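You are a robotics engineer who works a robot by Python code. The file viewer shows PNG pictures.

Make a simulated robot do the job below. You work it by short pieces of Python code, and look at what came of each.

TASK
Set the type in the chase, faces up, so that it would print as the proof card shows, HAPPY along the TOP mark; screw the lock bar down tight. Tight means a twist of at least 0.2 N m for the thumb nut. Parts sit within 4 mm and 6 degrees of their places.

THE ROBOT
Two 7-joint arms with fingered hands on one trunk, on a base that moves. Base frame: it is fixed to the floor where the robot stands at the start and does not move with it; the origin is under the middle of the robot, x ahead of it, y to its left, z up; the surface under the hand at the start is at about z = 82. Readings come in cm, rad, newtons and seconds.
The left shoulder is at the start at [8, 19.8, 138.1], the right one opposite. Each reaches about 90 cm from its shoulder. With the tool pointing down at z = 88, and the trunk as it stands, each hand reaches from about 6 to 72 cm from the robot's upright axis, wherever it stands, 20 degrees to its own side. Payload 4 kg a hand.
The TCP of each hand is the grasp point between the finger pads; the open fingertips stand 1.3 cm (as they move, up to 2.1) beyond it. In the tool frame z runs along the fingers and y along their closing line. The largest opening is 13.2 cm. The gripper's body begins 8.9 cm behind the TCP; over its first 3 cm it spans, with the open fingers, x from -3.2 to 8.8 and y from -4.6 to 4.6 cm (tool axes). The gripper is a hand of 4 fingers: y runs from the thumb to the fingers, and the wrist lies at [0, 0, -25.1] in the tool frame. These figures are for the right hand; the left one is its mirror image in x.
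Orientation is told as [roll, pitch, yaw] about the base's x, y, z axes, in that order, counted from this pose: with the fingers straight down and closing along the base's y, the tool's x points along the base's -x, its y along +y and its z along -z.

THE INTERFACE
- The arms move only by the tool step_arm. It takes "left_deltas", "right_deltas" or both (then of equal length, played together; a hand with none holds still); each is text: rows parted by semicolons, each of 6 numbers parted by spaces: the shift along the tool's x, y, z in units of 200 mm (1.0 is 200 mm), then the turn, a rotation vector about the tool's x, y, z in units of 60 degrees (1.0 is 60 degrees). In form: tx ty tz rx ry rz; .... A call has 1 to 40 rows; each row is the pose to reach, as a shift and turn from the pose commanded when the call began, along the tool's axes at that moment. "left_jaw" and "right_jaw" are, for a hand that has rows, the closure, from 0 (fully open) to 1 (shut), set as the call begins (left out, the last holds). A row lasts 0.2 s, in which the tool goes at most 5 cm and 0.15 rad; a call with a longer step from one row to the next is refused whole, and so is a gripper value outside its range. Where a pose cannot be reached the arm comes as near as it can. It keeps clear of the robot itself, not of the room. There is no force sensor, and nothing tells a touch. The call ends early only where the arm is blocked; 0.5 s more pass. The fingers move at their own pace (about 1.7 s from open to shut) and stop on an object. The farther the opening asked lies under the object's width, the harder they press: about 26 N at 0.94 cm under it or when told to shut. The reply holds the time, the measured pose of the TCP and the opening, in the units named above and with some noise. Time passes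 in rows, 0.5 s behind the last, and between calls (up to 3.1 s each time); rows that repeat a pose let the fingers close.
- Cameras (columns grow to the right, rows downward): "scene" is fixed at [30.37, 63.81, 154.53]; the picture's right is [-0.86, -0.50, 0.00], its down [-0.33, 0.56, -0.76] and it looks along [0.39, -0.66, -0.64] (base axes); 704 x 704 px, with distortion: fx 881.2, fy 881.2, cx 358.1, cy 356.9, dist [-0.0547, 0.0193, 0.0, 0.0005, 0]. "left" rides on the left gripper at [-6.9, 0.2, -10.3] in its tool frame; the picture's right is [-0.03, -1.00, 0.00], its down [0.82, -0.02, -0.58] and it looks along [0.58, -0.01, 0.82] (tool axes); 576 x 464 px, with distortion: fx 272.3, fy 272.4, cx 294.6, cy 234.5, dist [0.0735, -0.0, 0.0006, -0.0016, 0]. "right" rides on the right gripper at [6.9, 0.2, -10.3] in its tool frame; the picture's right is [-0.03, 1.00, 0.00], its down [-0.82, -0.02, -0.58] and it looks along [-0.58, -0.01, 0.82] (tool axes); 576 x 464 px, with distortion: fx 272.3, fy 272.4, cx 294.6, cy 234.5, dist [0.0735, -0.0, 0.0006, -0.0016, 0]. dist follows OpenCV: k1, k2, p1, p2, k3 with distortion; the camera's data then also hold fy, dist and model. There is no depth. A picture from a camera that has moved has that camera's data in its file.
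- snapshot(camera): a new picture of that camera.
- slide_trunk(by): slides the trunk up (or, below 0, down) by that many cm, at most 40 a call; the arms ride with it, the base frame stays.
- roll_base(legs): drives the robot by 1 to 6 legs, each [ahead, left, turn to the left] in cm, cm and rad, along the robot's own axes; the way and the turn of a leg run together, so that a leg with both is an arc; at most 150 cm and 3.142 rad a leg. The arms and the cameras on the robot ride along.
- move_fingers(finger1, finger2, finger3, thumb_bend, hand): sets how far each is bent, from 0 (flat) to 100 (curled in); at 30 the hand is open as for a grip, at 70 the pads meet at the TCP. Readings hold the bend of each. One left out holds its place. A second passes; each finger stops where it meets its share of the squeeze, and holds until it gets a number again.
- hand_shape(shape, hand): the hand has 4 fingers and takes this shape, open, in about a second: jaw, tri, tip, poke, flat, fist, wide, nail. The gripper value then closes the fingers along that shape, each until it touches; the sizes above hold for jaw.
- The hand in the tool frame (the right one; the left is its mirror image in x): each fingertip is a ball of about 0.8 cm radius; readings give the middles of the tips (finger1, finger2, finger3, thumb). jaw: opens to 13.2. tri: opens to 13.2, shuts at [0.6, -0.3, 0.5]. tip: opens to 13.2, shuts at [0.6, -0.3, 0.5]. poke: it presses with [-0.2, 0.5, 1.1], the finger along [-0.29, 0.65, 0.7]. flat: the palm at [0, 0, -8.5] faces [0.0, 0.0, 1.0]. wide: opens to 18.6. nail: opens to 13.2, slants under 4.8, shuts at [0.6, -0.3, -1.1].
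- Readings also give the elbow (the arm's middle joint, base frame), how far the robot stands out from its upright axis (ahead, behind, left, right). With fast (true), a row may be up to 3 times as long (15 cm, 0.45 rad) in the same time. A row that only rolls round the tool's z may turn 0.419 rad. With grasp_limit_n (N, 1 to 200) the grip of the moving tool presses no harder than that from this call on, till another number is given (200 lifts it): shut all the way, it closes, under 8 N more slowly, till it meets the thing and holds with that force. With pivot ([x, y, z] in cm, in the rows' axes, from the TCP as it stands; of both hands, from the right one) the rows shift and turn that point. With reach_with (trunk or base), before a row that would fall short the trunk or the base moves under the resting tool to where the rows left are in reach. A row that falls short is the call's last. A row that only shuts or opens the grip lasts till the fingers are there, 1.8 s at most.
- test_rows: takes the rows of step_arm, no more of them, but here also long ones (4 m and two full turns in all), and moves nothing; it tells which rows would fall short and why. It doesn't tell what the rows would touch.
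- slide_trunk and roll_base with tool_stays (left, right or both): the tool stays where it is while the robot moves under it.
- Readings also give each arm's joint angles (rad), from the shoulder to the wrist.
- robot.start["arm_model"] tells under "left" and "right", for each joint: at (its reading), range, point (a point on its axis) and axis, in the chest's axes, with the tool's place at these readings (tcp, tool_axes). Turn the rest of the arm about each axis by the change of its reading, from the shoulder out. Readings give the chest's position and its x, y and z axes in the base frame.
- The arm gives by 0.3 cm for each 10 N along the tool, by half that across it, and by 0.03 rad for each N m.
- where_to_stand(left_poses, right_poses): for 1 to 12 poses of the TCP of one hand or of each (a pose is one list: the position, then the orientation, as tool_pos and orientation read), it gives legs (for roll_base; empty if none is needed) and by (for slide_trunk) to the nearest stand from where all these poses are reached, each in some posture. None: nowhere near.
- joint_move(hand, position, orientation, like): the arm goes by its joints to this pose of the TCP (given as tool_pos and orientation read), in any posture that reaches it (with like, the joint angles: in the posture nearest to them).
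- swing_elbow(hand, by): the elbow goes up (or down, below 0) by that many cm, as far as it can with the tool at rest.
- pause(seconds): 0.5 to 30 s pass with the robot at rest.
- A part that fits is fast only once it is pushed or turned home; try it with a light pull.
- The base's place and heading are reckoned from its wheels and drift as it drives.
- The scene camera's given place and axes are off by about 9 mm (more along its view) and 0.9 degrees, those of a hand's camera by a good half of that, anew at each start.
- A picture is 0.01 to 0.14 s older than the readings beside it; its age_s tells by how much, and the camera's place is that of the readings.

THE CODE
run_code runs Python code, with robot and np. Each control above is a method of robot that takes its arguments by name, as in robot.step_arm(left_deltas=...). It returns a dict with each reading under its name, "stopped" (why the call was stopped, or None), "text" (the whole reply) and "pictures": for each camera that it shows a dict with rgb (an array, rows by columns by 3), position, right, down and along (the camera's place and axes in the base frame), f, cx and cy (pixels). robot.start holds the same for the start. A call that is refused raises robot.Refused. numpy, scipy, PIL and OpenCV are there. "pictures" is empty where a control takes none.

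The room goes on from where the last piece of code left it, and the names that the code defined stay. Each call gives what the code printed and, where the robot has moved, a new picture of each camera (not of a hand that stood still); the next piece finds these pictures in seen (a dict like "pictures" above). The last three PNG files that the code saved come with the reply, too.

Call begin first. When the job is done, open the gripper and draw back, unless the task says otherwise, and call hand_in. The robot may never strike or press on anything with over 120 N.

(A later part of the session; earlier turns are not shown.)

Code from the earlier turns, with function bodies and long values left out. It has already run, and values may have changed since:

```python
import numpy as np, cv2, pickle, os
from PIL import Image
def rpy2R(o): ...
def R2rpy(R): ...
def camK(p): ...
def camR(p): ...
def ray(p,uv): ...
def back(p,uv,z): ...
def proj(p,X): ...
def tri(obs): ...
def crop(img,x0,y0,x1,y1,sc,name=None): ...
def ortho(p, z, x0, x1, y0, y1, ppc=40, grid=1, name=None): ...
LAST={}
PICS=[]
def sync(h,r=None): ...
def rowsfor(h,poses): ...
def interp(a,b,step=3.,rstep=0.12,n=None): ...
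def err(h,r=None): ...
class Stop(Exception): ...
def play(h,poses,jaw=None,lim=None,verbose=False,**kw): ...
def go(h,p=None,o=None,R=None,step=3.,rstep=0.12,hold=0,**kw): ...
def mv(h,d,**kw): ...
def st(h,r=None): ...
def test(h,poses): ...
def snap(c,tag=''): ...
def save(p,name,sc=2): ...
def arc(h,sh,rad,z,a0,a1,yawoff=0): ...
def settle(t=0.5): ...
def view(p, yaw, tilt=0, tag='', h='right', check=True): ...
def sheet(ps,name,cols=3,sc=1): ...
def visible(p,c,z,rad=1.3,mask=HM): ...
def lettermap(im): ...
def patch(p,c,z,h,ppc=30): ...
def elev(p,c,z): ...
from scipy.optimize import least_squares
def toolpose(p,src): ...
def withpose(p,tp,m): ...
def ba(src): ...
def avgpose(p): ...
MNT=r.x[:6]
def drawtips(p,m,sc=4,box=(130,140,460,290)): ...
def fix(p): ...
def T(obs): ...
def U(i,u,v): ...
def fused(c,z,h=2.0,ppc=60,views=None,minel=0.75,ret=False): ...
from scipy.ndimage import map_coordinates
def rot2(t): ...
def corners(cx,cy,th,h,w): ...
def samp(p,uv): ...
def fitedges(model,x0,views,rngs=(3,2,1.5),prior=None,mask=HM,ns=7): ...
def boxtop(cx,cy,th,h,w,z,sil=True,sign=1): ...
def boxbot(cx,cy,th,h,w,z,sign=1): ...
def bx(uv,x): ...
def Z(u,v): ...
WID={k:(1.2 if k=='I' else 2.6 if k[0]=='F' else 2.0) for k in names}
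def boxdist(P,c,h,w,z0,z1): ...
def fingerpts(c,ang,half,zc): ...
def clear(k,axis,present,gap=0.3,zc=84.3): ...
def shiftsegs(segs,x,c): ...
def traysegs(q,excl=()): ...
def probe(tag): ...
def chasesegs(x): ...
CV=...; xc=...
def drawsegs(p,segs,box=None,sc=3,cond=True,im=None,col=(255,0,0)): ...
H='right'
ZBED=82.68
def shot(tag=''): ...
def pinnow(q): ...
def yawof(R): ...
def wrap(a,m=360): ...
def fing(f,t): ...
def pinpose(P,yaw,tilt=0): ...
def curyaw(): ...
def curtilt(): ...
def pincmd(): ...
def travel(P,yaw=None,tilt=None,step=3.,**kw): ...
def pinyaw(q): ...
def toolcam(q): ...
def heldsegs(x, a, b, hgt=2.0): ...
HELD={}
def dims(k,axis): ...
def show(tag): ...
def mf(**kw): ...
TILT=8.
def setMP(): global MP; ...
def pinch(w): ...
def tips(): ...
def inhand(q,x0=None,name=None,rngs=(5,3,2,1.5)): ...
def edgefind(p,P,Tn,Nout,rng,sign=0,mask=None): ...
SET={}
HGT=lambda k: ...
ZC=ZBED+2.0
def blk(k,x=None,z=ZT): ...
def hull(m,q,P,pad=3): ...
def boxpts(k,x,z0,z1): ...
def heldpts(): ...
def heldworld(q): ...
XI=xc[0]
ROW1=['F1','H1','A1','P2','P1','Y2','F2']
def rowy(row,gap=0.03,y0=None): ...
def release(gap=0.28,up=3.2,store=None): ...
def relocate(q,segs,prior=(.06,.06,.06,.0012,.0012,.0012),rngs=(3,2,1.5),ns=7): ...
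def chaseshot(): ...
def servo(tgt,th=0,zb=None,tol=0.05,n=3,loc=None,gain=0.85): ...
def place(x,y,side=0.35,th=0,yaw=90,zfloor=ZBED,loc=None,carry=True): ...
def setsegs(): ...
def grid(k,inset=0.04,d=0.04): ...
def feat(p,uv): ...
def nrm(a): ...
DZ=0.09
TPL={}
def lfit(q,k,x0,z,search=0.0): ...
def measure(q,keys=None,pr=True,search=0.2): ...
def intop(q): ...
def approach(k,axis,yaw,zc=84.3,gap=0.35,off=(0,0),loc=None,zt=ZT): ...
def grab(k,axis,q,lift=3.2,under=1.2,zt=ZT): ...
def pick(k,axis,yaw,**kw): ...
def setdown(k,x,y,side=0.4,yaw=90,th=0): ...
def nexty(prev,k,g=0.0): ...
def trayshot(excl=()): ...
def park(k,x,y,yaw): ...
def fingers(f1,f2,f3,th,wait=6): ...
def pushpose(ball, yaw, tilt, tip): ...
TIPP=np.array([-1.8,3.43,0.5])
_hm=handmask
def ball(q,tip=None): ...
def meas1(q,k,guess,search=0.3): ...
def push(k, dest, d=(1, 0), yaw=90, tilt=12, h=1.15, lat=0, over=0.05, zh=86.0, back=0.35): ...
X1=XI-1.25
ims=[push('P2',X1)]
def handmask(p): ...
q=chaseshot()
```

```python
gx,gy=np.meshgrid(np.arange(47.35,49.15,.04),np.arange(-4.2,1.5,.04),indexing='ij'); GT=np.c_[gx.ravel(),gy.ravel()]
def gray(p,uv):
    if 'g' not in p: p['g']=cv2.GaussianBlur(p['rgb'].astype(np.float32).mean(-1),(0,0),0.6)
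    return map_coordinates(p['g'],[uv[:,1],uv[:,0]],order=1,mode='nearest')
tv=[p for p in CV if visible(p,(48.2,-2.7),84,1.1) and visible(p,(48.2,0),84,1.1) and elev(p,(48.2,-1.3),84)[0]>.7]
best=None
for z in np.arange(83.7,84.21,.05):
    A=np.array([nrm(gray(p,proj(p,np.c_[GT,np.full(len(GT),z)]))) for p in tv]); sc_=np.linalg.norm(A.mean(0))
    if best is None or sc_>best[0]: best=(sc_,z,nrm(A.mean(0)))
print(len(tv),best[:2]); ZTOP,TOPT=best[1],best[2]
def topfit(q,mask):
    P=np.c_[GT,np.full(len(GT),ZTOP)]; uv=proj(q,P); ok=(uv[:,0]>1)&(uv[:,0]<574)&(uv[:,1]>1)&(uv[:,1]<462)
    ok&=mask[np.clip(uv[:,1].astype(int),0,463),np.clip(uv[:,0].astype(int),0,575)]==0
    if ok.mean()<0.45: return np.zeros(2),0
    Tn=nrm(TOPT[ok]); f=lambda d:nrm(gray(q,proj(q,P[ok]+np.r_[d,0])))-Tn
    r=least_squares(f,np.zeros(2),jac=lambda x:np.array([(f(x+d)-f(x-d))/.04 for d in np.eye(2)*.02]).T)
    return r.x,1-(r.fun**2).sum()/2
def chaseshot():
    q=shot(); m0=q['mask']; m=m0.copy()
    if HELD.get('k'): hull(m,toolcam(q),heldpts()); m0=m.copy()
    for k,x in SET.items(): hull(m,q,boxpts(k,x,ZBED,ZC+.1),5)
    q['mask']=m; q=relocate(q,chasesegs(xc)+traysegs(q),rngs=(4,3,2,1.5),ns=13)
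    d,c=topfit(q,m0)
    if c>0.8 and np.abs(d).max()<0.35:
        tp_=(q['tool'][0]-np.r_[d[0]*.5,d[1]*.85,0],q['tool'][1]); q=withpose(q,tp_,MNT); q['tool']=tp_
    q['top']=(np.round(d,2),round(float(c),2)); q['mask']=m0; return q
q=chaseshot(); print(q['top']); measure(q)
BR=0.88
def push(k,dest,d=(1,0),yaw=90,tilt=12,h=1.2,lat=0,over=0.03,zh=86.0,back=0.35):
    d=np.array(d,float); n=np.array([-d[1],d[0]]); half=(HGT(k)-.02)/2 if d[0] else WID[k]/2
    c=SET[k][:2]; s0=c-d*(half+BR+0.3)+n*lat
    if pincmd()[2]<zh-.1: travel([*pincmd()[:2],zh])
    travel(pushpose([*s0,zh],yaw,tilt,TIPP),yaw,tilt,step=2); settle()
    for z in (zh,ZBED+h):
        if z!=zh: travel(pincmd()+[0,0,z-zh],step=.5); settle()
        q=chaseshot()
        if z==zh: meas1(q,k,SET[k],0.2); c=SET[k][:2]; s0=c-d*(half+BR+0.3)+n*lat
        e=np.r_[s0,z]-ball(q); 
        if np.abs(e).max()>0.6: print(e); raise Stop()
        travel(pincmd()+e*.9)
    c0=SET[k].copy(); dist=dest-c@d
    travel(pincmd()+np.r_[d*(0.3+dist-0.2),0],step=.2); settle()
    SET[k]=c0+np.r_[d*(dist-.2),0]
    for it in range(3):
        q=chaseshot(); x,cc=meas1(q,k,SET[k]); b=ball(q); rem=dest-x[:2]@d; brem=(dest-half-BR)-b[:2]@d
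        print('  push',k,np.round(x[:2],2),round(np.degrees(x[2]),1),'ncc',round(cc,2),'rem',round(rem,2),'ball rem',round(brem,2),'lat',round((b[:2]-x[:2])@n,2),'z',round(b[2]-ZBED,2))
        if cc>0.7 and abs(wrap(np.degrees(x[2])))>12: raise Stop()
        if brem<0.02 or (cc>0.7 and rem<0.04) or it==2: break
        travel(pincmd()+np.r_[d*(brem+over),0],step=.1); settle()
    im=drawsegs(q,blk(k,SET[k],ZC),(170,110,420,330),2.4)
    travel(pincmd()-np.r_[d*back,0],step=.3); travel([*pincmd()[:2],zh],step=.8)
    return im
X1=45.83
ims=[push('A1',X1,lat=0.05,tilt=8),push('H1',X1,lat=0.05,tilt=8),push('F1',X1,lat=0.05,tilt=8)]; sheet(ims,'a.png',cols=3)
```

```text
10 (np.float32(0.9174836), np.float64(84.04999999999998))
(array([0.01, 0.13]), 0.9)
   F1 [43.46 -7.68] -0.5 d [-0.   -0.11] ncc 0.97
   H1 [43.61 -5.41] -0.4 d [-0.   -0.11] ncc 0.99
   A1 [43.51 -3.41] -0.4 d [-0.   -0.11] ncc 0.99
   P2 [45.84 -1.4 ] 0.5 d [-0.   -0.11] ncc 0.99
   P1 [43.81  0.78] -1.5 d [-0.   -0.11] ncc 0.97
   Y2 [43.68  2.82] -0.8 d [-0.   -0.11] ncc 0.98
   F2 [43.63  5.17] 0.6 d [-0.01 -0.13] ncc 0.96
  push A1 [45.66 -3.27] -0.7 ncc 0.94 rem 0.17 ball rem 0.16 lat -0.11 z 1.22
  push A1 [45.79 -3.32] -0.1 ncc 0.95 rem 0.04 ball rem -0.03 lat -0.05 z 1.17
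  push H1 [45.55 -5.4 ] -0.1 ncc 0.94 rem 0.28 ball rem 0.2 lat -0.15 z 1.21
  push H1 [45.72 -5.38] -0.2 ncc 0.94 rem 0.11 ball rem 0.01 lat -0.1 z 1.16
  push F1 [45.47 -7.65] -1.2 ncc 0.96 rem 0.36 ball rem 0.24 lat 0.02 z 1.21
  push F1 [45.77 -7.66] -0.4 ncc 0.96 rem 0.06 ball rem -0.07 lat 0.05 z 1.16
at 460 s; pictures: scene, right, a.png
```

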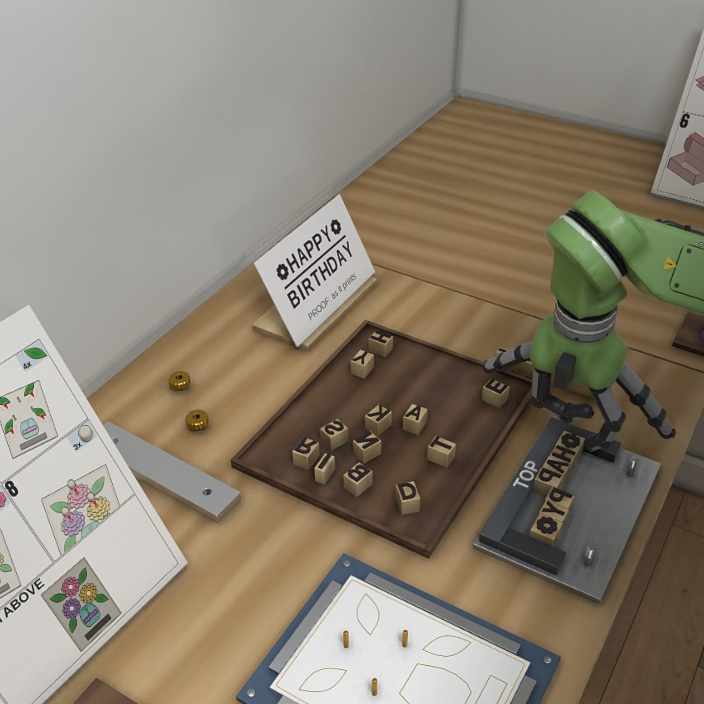

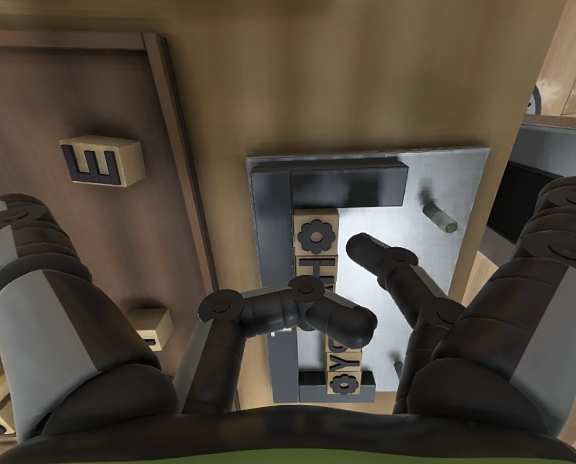

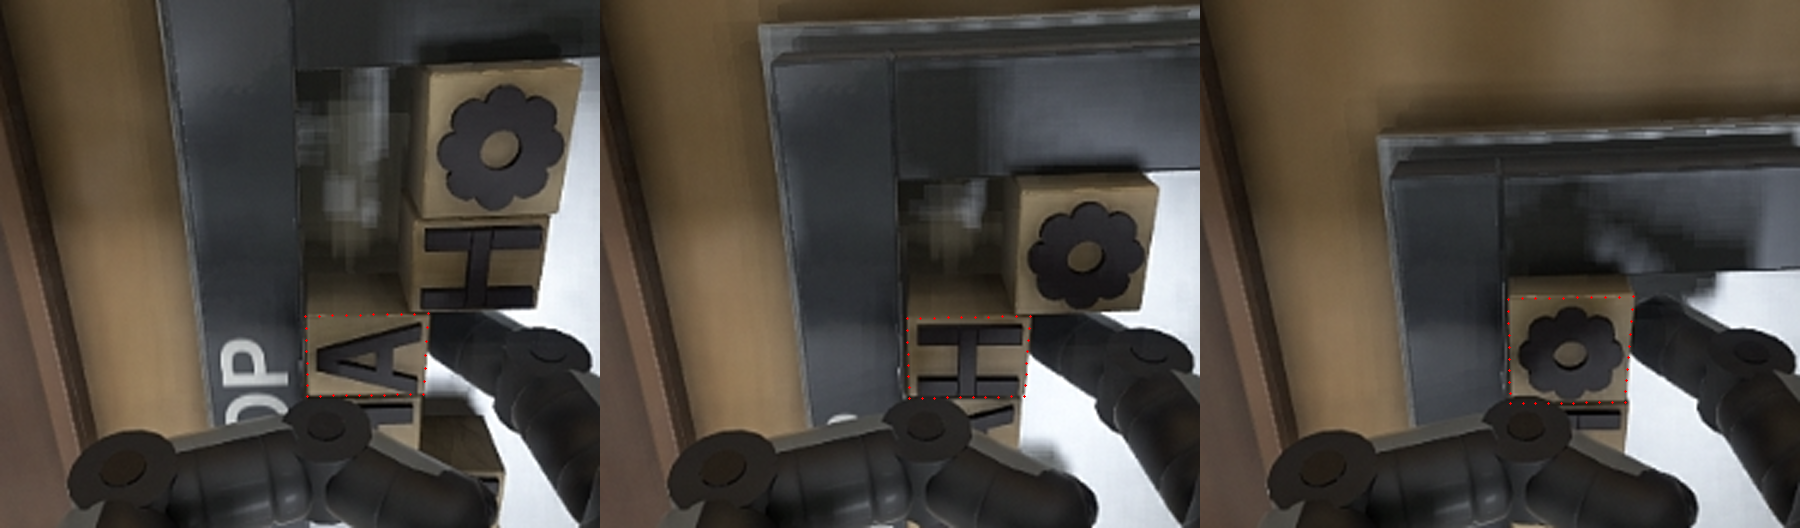

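```python
BR=0.82
ims=[push('P1',X1,lat=-0.22,tilt=8),push('Y2',X1,lat=-0.22,tilt=8),push('F2',X1,lat=-0.35,tilt=7)]; sheet(ims,'a.png',cols=3)
travel([*pincmd()[:2],89]); print(fingers(0,54,54,0))
travel([44.5,3,90],90,12); settle(); qa=chaseshot(); print(qa['top']); measure(qa); A_=dict(SET)
travel([44.5,-5,90],-90,12); settle(); qb=chaseshot(); print(qb['top']); measure(qb)
sheet([drawsegs(qa,setsegs(),(170,0,420,330),2.6),drawsegs(qb,setsegs(),(170,0,420,330),2.6)],'b.png',cols=2)
for k in ROW1:
    o=[]
    for qq,xx in((qa,A_[k]),(qb,SET[k])): o.append((qq,proj(qq,[*xx[:2],ZC+DZ])[0]))
    print(k,tri(o)-[0,0,DZ])
```

```text
push P1 [45.76  0.78] -1.3 ncc 0.97 rem 0.07 ball rem 0.11 lat -0.15 z 1.19
  push P1 [45.85  0.76] -1.2 ncc 0.97 rem -0.02 ball rem -0.04 lat -0.2 z 1.19
  push Y2 [45.7   2.78] 5.2 ncc 0.95 rem 0.13 ball rem 0.15 lat -0.34 z 1.0
  push Y2 [45.72  2.77] 4.7 ncc 0.96 rem 0.11 ball rem 0.03 lat -0.29 z 1.1
  push Y2 [45.77  2.81] 1.9 ncc 0.96 rem 0.06 ball rem -0.09 lat -0.27 z 1.04
  push F2 [46.25  5.7 ] -12.2 ncc 0.18 rem -0.42 ball rem 0.27 lat -0.84 z 1.24
  push F2 [43.75  4.9 ] 84.4 ncc 0.72 rem 2.08 ball rem -0.07 lat -0.05 z 1.25
Traceback (most recent call last):
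  File "code53", line 3, in <module>
    ims=[push('P1',X1,lat=-0.22,tilt=8),push('Y2',X1,lat=-0.22,tilt=8),push('F2',X1,lat=-0.35,tilt=7)]; sheet(ims,'a.png',cols=3)
                                                                       ~~~~^^^^^^^^^^^^^^^^^^^^^^^^^^
  File "code52", line 48, in push
    if cc>0.7 and abs(wrap(np.degrees(x[2])))>12: raise Stop()
                                                  ^^^^^^^^^^^^
Stop
at 492 s; pictures: scene, right
```

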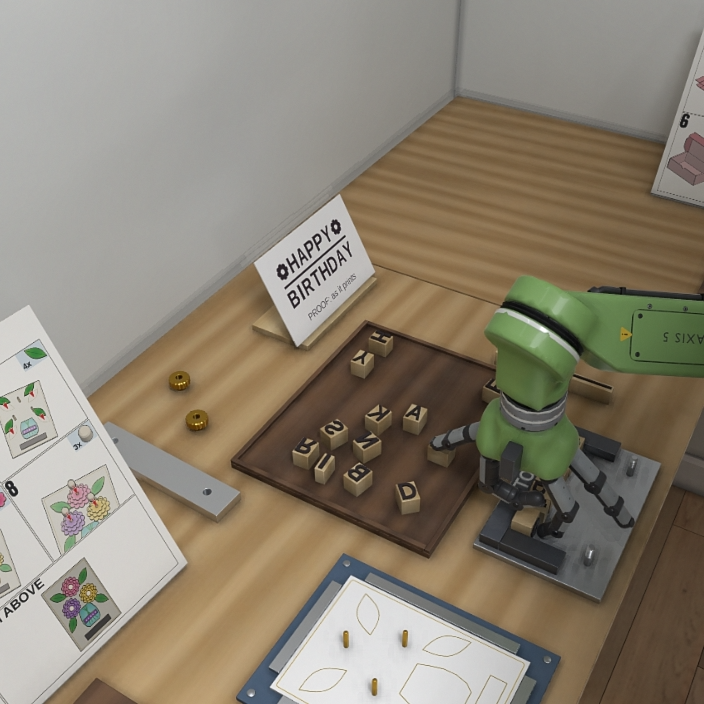

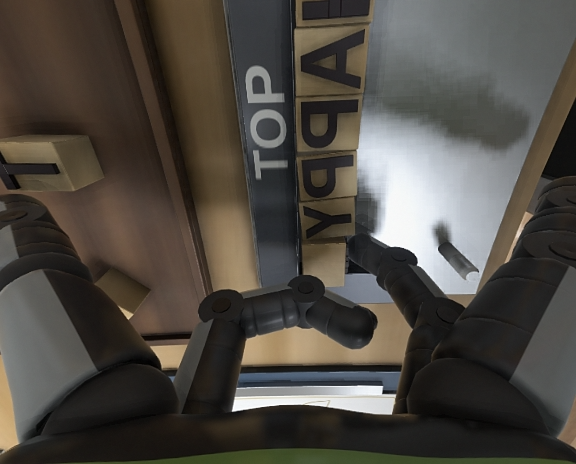

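```python
i0=len(PICS); print([ (p['id'],p['cam']) for p in PICS[-6:]])
prev=[crop(p['rgb'],230,150,430,330,3) for p in PICS[-5:]]
SET['F2']=np.array([45.9,5.1,0.])
travel(pincmd()-[0.6,0,0],step=.15); travel([*pincmd()[:2],89],step=.6); print(fingers(0,54,54,0))
travel([44.5,10,89.5],90,12); settle(); qa=chaseshot(); print(qa['top']); measure(qa,['P1','Y2'])
p=snap('scene')
sheet(prev,'a.png',cols=3)
sheet([crop(qa['rgb'],200,20,400,220,4),crop(p['rgb'],480,450,580,550,8)],'b.png',cols=2)
```

```text
[(214, 'right'), (215, 'right'), (216, 'right'), (217, 'right'), (218, 'right'), (219, 'right')]
[[  1.84  10.43  -1.25]
 [ -1.83   3.41   0.45]
 [ -1.83  -3.38   0.58]
 [  1.85 -10.13  -1.16]]
(array([0.03, 0.02]), 0.97)
   P1 [45.75  0.61] 4.4 d [-0.09 -0.15] ncc 0.99
   Y2 [45.71  2.64] 5.1 d [-0.06 -0.17] ncc 0.96
at 504 s; pictures: scene, right, a.png, b.png
```

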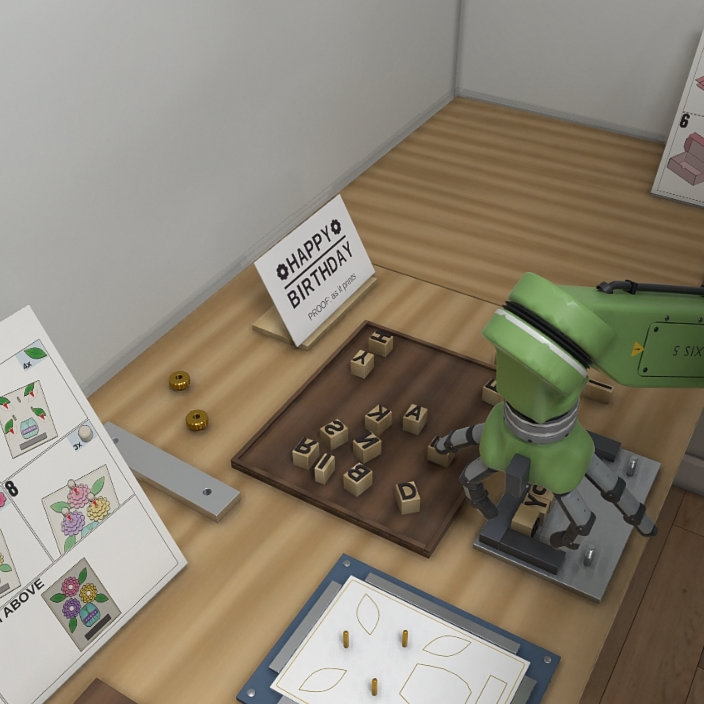

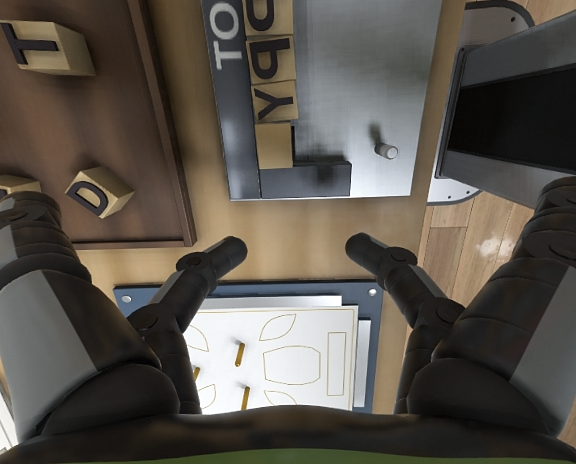

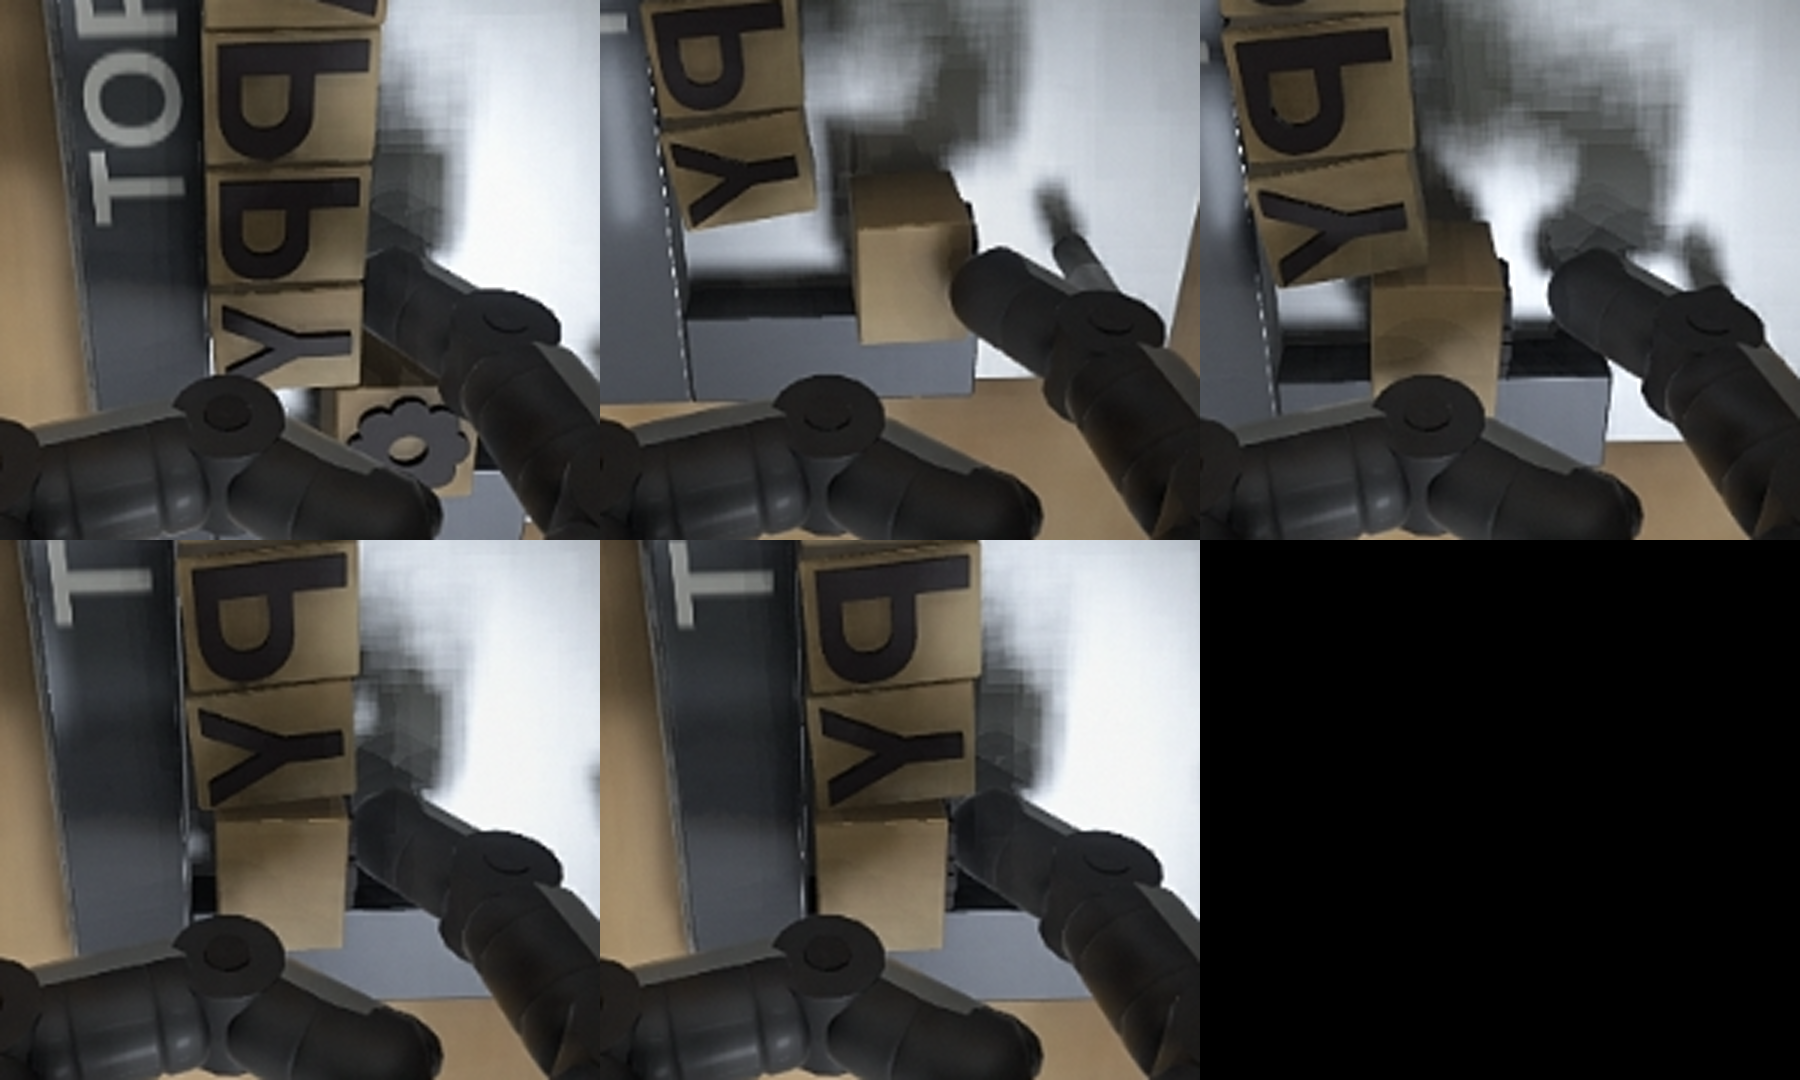

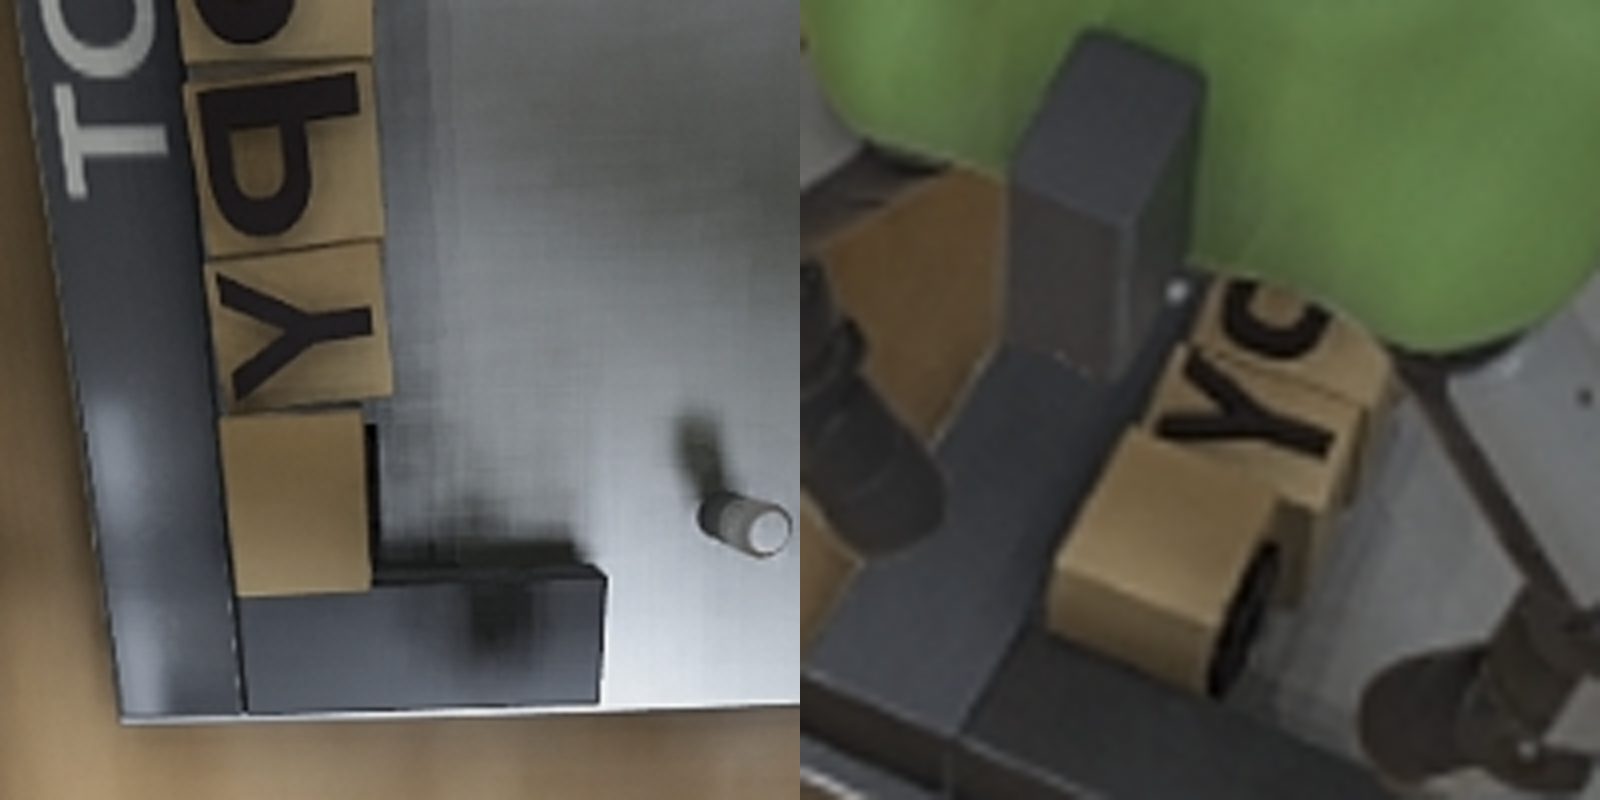

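```python
WID['FL']=2.6; HGT=lambda k:1.2 if k=='rule' else 2.0 if k=='FL' else 2.52
SET.pop('F2'); SET['FL']=np.array([46.05,5.1,0.])
def measure(q,keys=None,pr=True,search=0.2):
    for k in keys or list(SET):
        if k not in TPL: continue
        x=SET[k]; x2,c=lfit(q,k,x,ZC,search)
        if c>0.8: SET[k]=x2
        if pr and c>0: print('  ',k,np.round(x2[:2],2),round(np.degrees(x2[2]),1),'d',np.round(x2[:2]-x[:2],2),'ncc',round(c,2))
VV=[]
for P,yaw,t in (([44.5,2,90],90,12),([45,-1,90],0,12),([44.5,-5,90],-90,12),([44.5,1,90],-90,12)):
    travel(P,yaw,t); settle(1); q=chaseshot(); VV.append(q); print(q['top'],q['res'])
VV.append(qa)
for k in ROW1[:-1]:
    o=[]
    for q in VV:
        x,c=lfit(q,k,SET[k],ZC,0.2)
        if c>0.9: o.append((q,proj(q,[*x[:2],ZC+DZ])[0]))
    print(k,len(o),tri(o)-[0,0,DZ])
x,res,n=fitedges(lambda x:boxtop(*x,sil=False),[46.05,5.1,0,2.0,2.6,85.2],VV,rngs=(4,3,2,1.5),prior=[1,1,.2,.1,.1,1]); print(x,res,n); FLX=x
sheet([drawsegs(q,boxtop(*x,sil=False),(120,0,470,350),1.7) for q in VV[:4]],'a.png',cols=2)
```

```text
(array([ 0.06, -0.02]), 0.86) (np.float64(0.23), 135)
(array([ 0.03, -0.  ]), 0.96) (np.float64(0.22), 158)
(array([ 0.04, -0.  ]), 0.98) (np.float64(0.21), 143)
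(array([0.04, 0.02]), 0.97) (np.float64(0.22), 228)
F1 4 [45.784 -7.742 84.856]
H1 4 [45.697 -5.441 84.886]
A1 4 [45.769 -3.453 84.86 ]
P2 5 [45.792 -1.451 84.855]
P1 5 [45.75   0.626 84.868]
Y2 5 [45.697  2.632 84.851]
[45.87   5.038  0.021  2.113  2.562 85.254] 0.1948351616979042 138
at 516 s; pictures: scene, right, a.png
```

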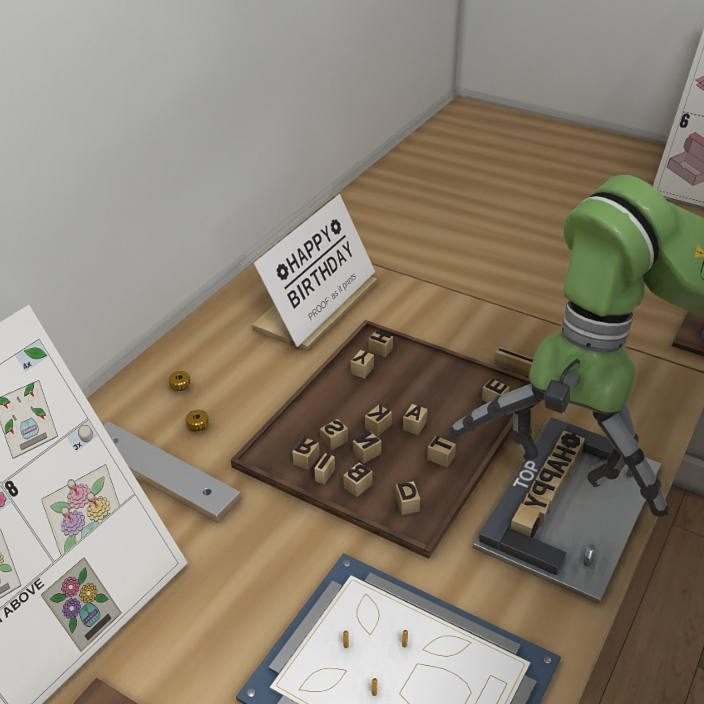

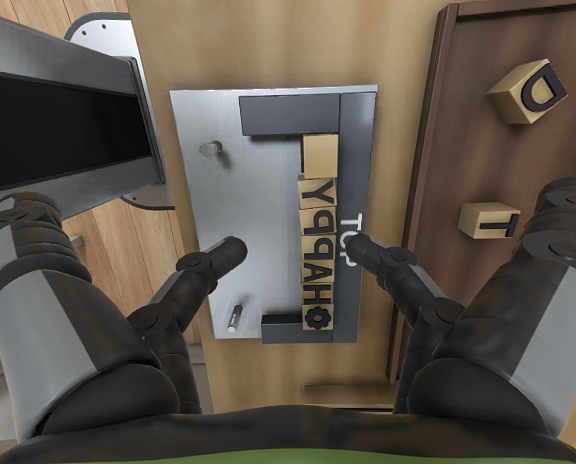

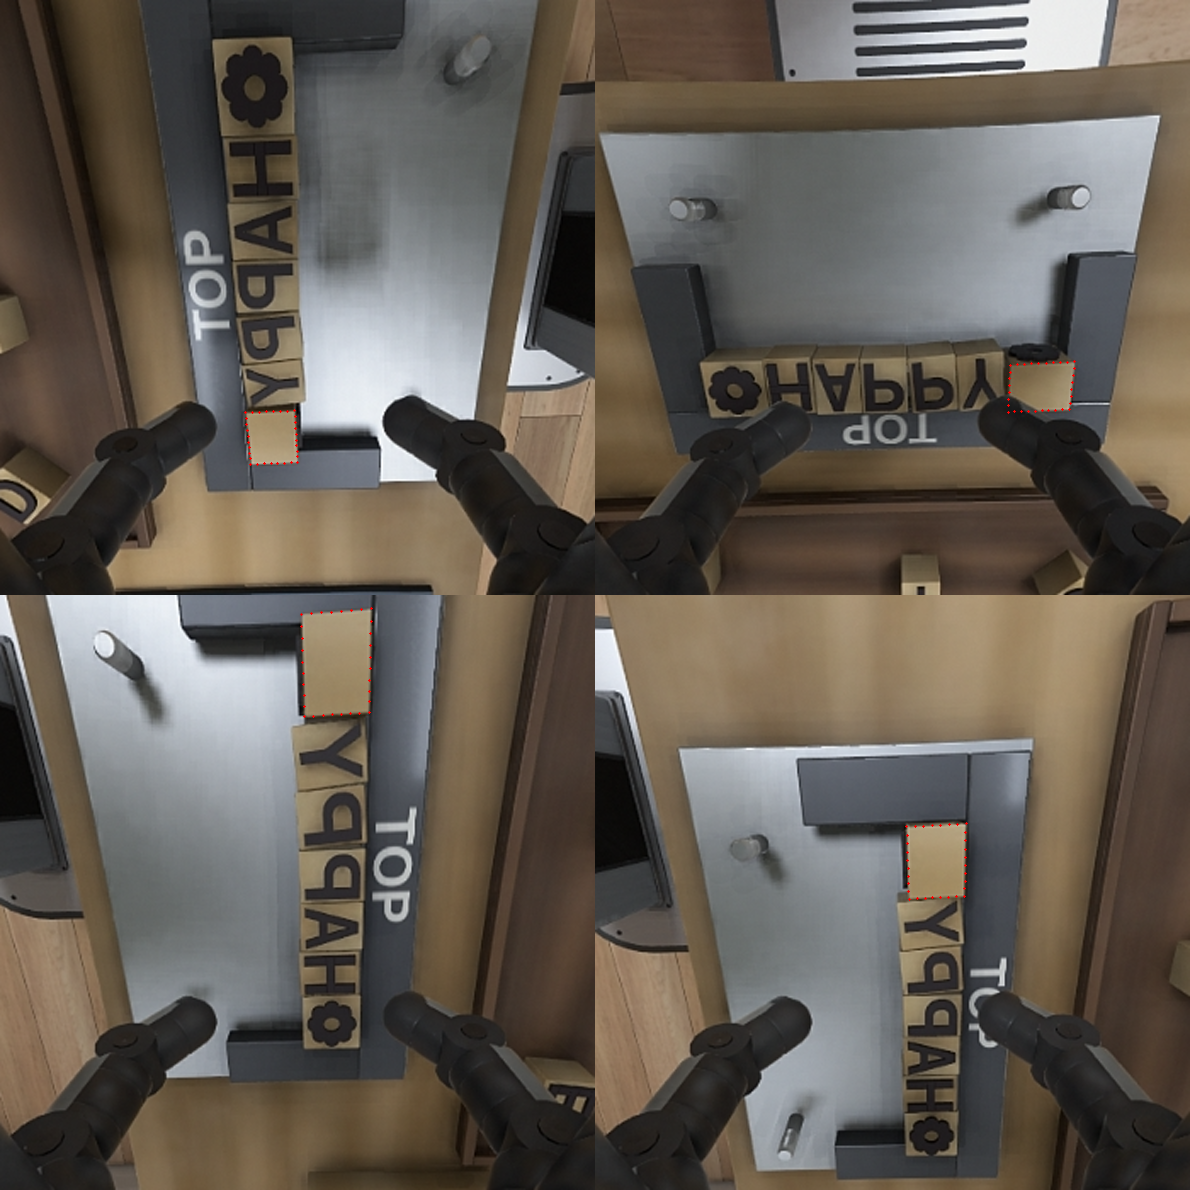

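```python
ZBED=82.85; ZC=84.85; SET['FL']=FLX[:3].copy()
HGT=lambda k:1.2 if k=='rule' else 2.1 if k=='FL' else 2.52
for q in VV[:1]+VV[2:]: measure(q,pr=False)
def boxalign(k,z,c_off,zc,yaw,loc,ztop,store,n=3,tilt=TILT):
    for it in range(n):
        q=loc(); x,res,nn=fitedges(lambda x:blk(k,x,ztop),store[k],[q],rngs=(4,2.5,1.5),prior=[.3,.3,.1])
        e=np.r_[x[:2]+np.array(c_off),z]-pinnow(q); ey=wrap(np.degrees(x[2])-pinyaw(q),90)
        print(' z',z,'e',np.round(e,2),'yaw',round(ey,1),'moved',np.round(x[:2]-store[k][:2],2),round(res,2),nn,q['res'])
        if np.abs(e).max()>0.6: raise Stop()
        if np.abs(e).max()<0.06 or it==n-1: return q
        travel(pincmd()+e*.85)
pinch(2.9); travel([45.83,5.04,88.5],-90,TILT); travel([45.83,5.04,86.6],step=1); settle()
boxalign('FL',86.6,(-.04,0),0,-90,chaseshot,85.25,SET)
travel(pincmd()+[0,0,-1.55],step=.4); settle()
q=boxalign('FL',85.0,(-.04,0),0,-90,chaseshot,85.25,SET); print(tips())
p=snap('scene'); sheet([drawsegs(q,blk('FL',SET['FL'],85.25),(200,150,400,350),4),crop(p['rgb'],480,450,580,550,8)],'a.png',cols=2)
```

```text
z 86.6 e [ 0.21  0.13 -0.03] yaw 0.6 moved [-0.01  0.01] 0.09 28 (np.float64(0.2), 138)
 z 86.6 e [-0.11  0.03 -0.1 ] yaw 1.2 moved [-0.02  0.02] 0.18 28 (np.float64(0.19), 136)
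 z 86.6 e [-0.09 -0.07  0.08] yaw 0.3 moved [-0.02  0.01] 0.16 31 (np.float64(0.19), 131)
 z 85.0 e [-0.06  0.04 -0.08] yaw 0.5 moved [-0.03  0.02] 0.24 31 (np.float64(0.15), 65)
 z 85.0 e [-0.01  0.07 -0.09] yaw 1.1 moved [-0.02  0.01] 0.24 27 (np.float64(0.23), 68)
 z 85.0 e [ 0.05  0.03 -0.01] yaw 0.9 moved [-0.03  0.02] 0.24 29 (np.float64(0.23), 66)
gap 2.93 mid 0.01 z 0.48 0.53 | spread [10.43 -1.25] [-9.87 -0.95]
at 523 s; pictures: scene, right, a.png
```

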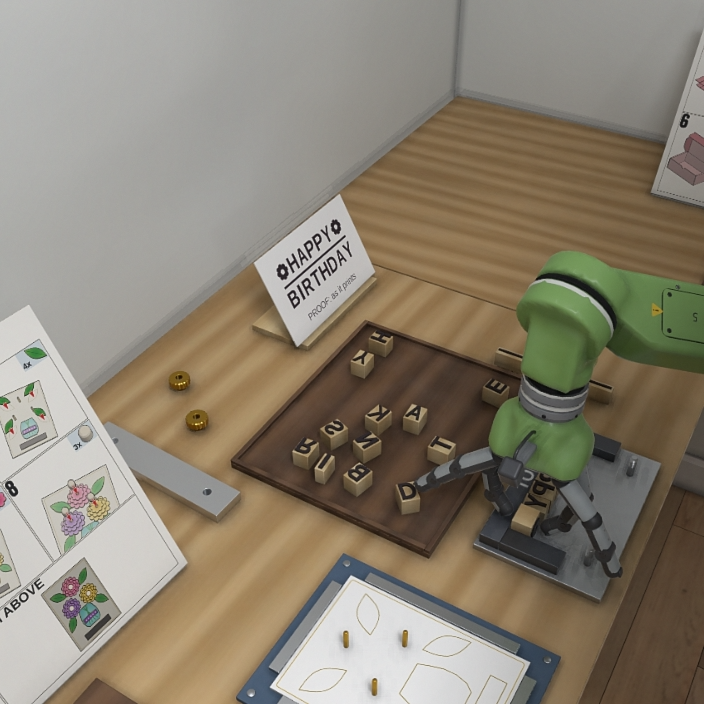

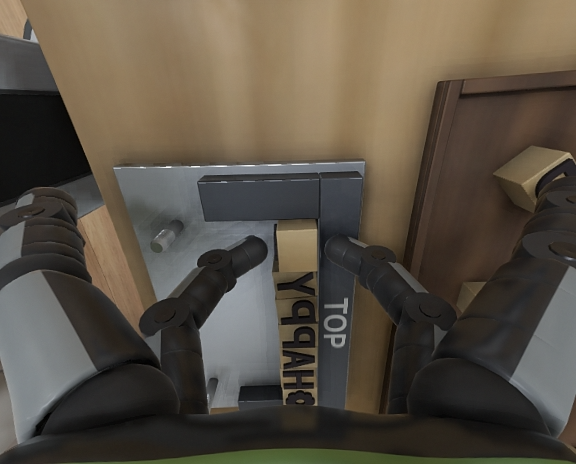

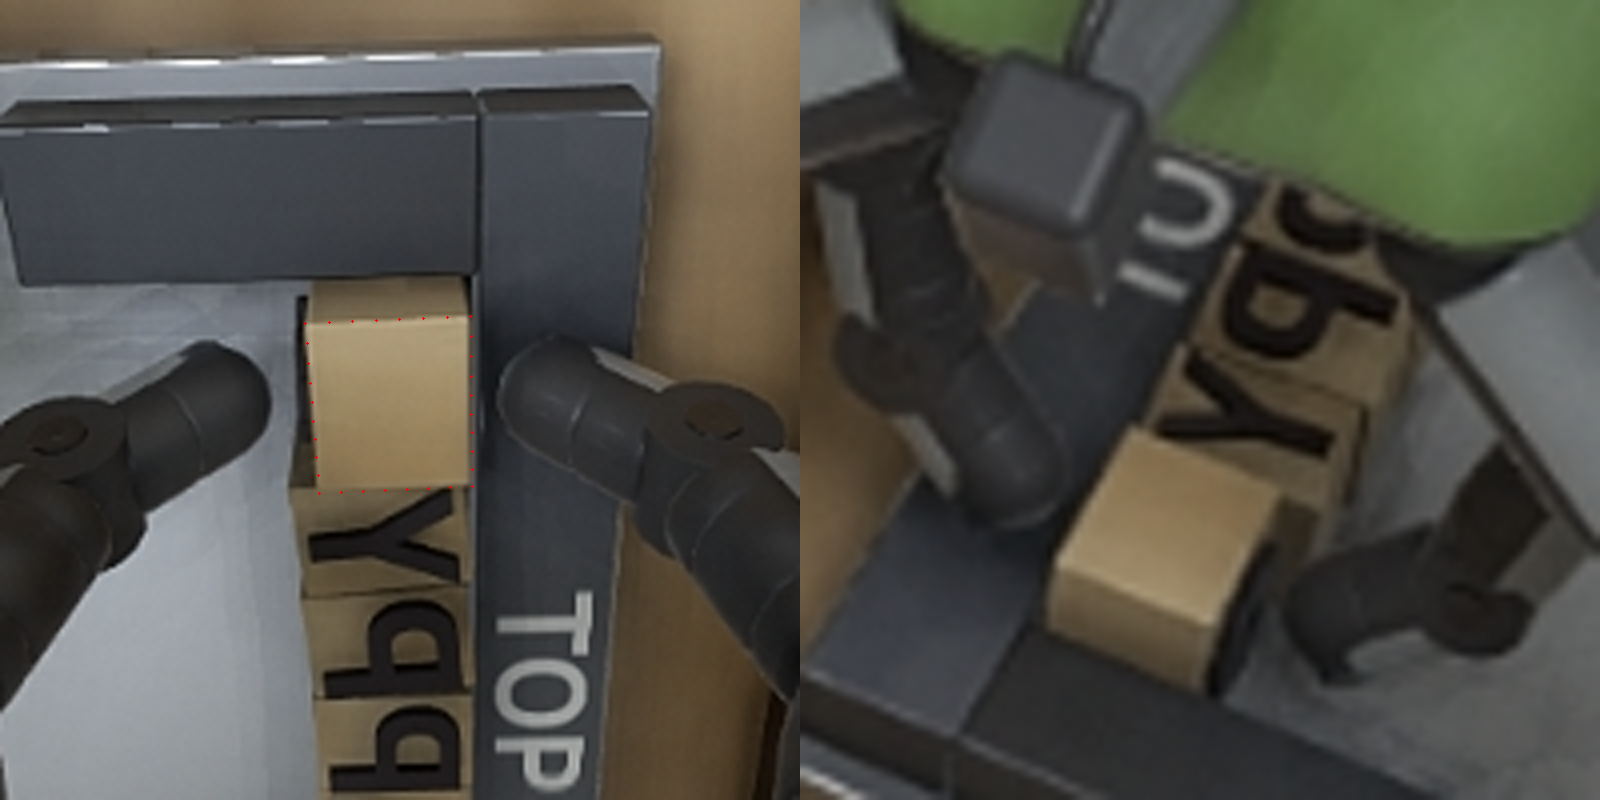

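```python
travel(pincmd()+[0,0,-.08]); pinch(1.35); settle(); print(tips())
ims=[crop(shot()['rgb'],200,150,400,350,3)]
travel(pincmd()+[0,0,.8],step=.15); settle(); print(tips()); ims.append(crop(shot()['rgb'],200,150,400,350,3))
travel(pincmd()+[0,0,2.2],step=.3); settle(); print(tips()); ims.append(crop(shot()['rgb'],200,150,400,350,3))
sheet(ims,'a.png',cols=3)
```

```text
gap 2.03 mid 0.25 z 0.50 0.51 | spread [10.43 -1.25] [-10.43  -1.36]
gap 2.20 mid 0.17 z 0.50 0.54 | spread [10.43 -1.25] [-10.43  -1.36]
gap 2.05 mid 0.24 z 0.50 0.50 | spread [10.43 -1.25] [-10.43  -1.36]
at 530 s; pictures: scene, right, a.png
```

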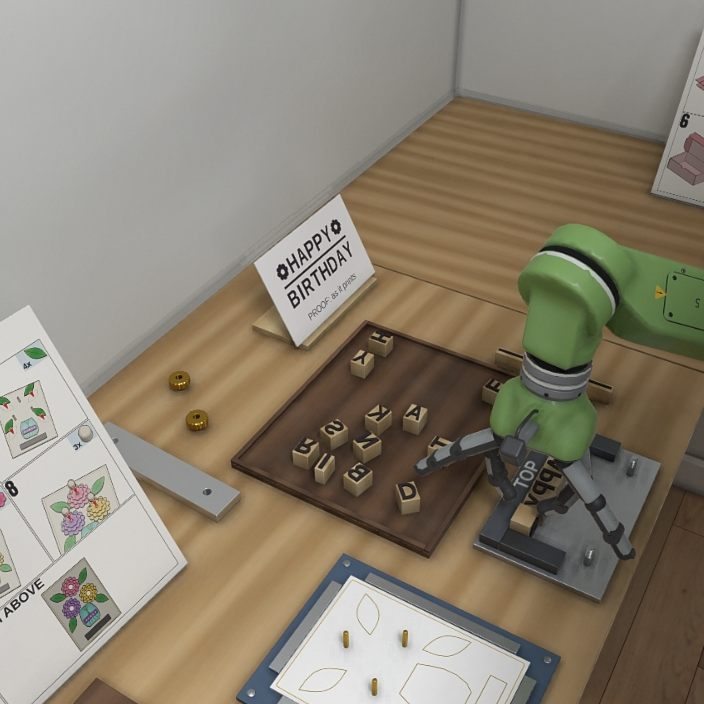

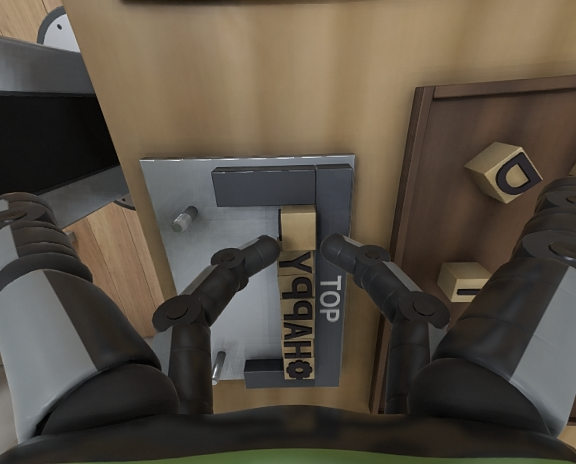

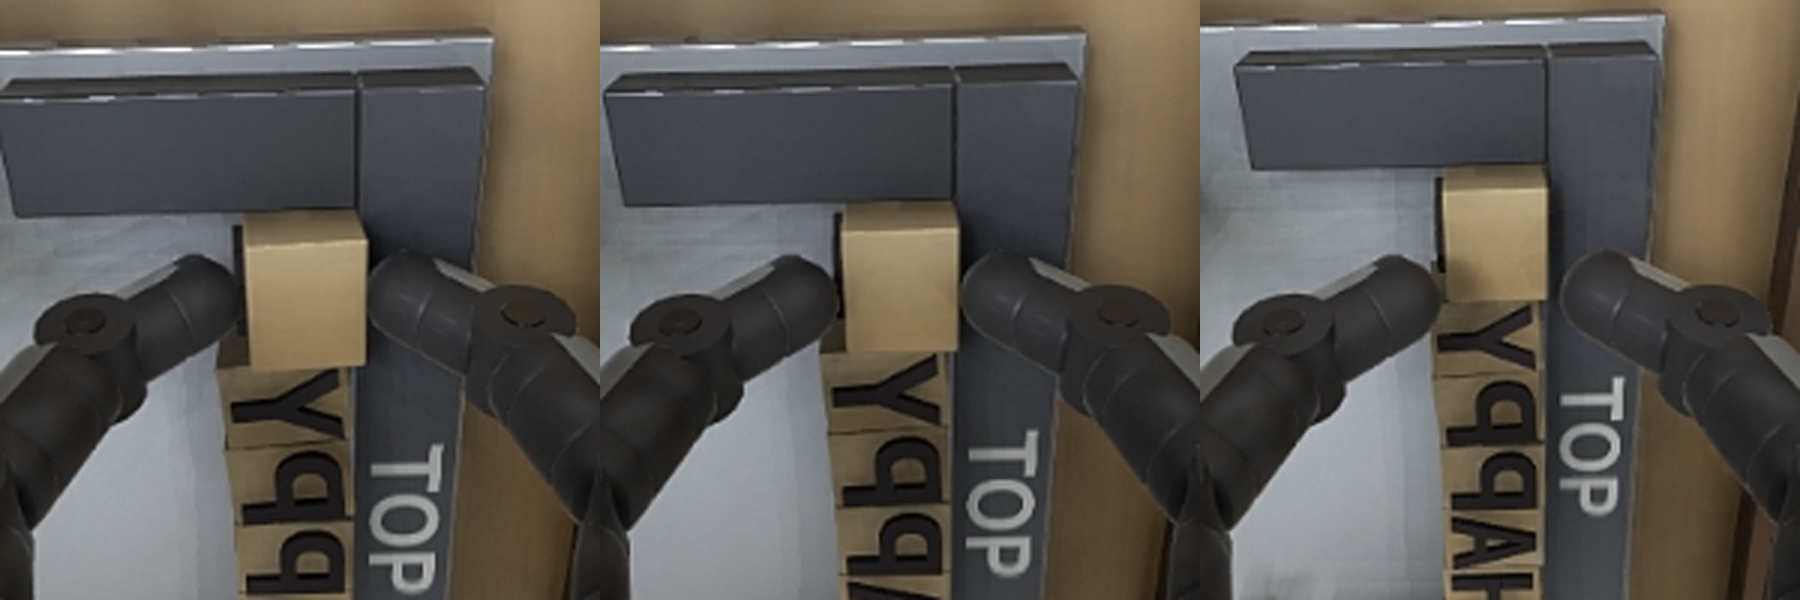

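```python
pinch(2.75); settle(); print(tips())
travel([*pincmd()[:2],86.6],step=1); settle()
q=chaseshot(); x,res,nn=fitedges(lambda x:blk('FL',x,85.25),SET['FL'],[q],rngs=(4,2.5,1.5),prior=[.3,.3,.1]); SET['FL']=x; print(x)
boxalign('FL',86.6,(-.12,0),0,-90,chaseshot,85.25,SET)
travel(pincmd()+[0,0,-1.5],step=.4); settle()
q=boxalign('FL',85.05,(-.12,0),0,-90,chaseshot,85.25,SET); print(tips())
ims=[crop(q['rgb'],200,150,400,350,3)]
pinch(1.2); settle(); print(tips()); ims.append(crop(shot()['rgb'],200,150,400,350,3))
pinch(0.9); settle(); print(tips()); ims.append(crop(shot()['rgb'],200,150,400,350,3))
sheet(ims,'a.png',cols=3)
```

```text
gap 3.11 mid 0.02 z 0.47 0.57 | spread [10.43 -1.25] [-9.91 -1.02]
[45.984  5.06   0.007]
 z 86.6 e [ 0.01 -0.06 -0.03] yaw 0.4 moved [-0.  0.] 0.07 30 (np.float64(0.16), 128)
 z 85.05 e [ 0.18 -0.09 -0.09] yaw 0.5 moved [-0.02 -0.02] 0.18 29 (np.float64(0.2), 63)
 z 85.05 e [-0.08 -0.03  0.04] yaw -0.6 moved [-0.02 -0.01] 0.27 31 (np.float64(0.23), 65)
 z 85.05 e [-0.04  0.04  0.  ] yaw 0.5 moved [-0.   -0.01] 0.23 31 (np.float64(0.25), 67)
gap 3.14 mid 0.03 z 0.59 0.57 | spread [10.43 -1.25] [-9.91 -1.02]
gap 2.03 mid 0.33 z 0.78 0.57 | spread [10.43 -1.25] [-10.42  -1.35]
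gap 1.97 mid 0.23 z 0.55 0.71 | spread [10.43 -1.25] [-10.07  -1.05]
at 539 s; pictures: scene, right, a.png
```

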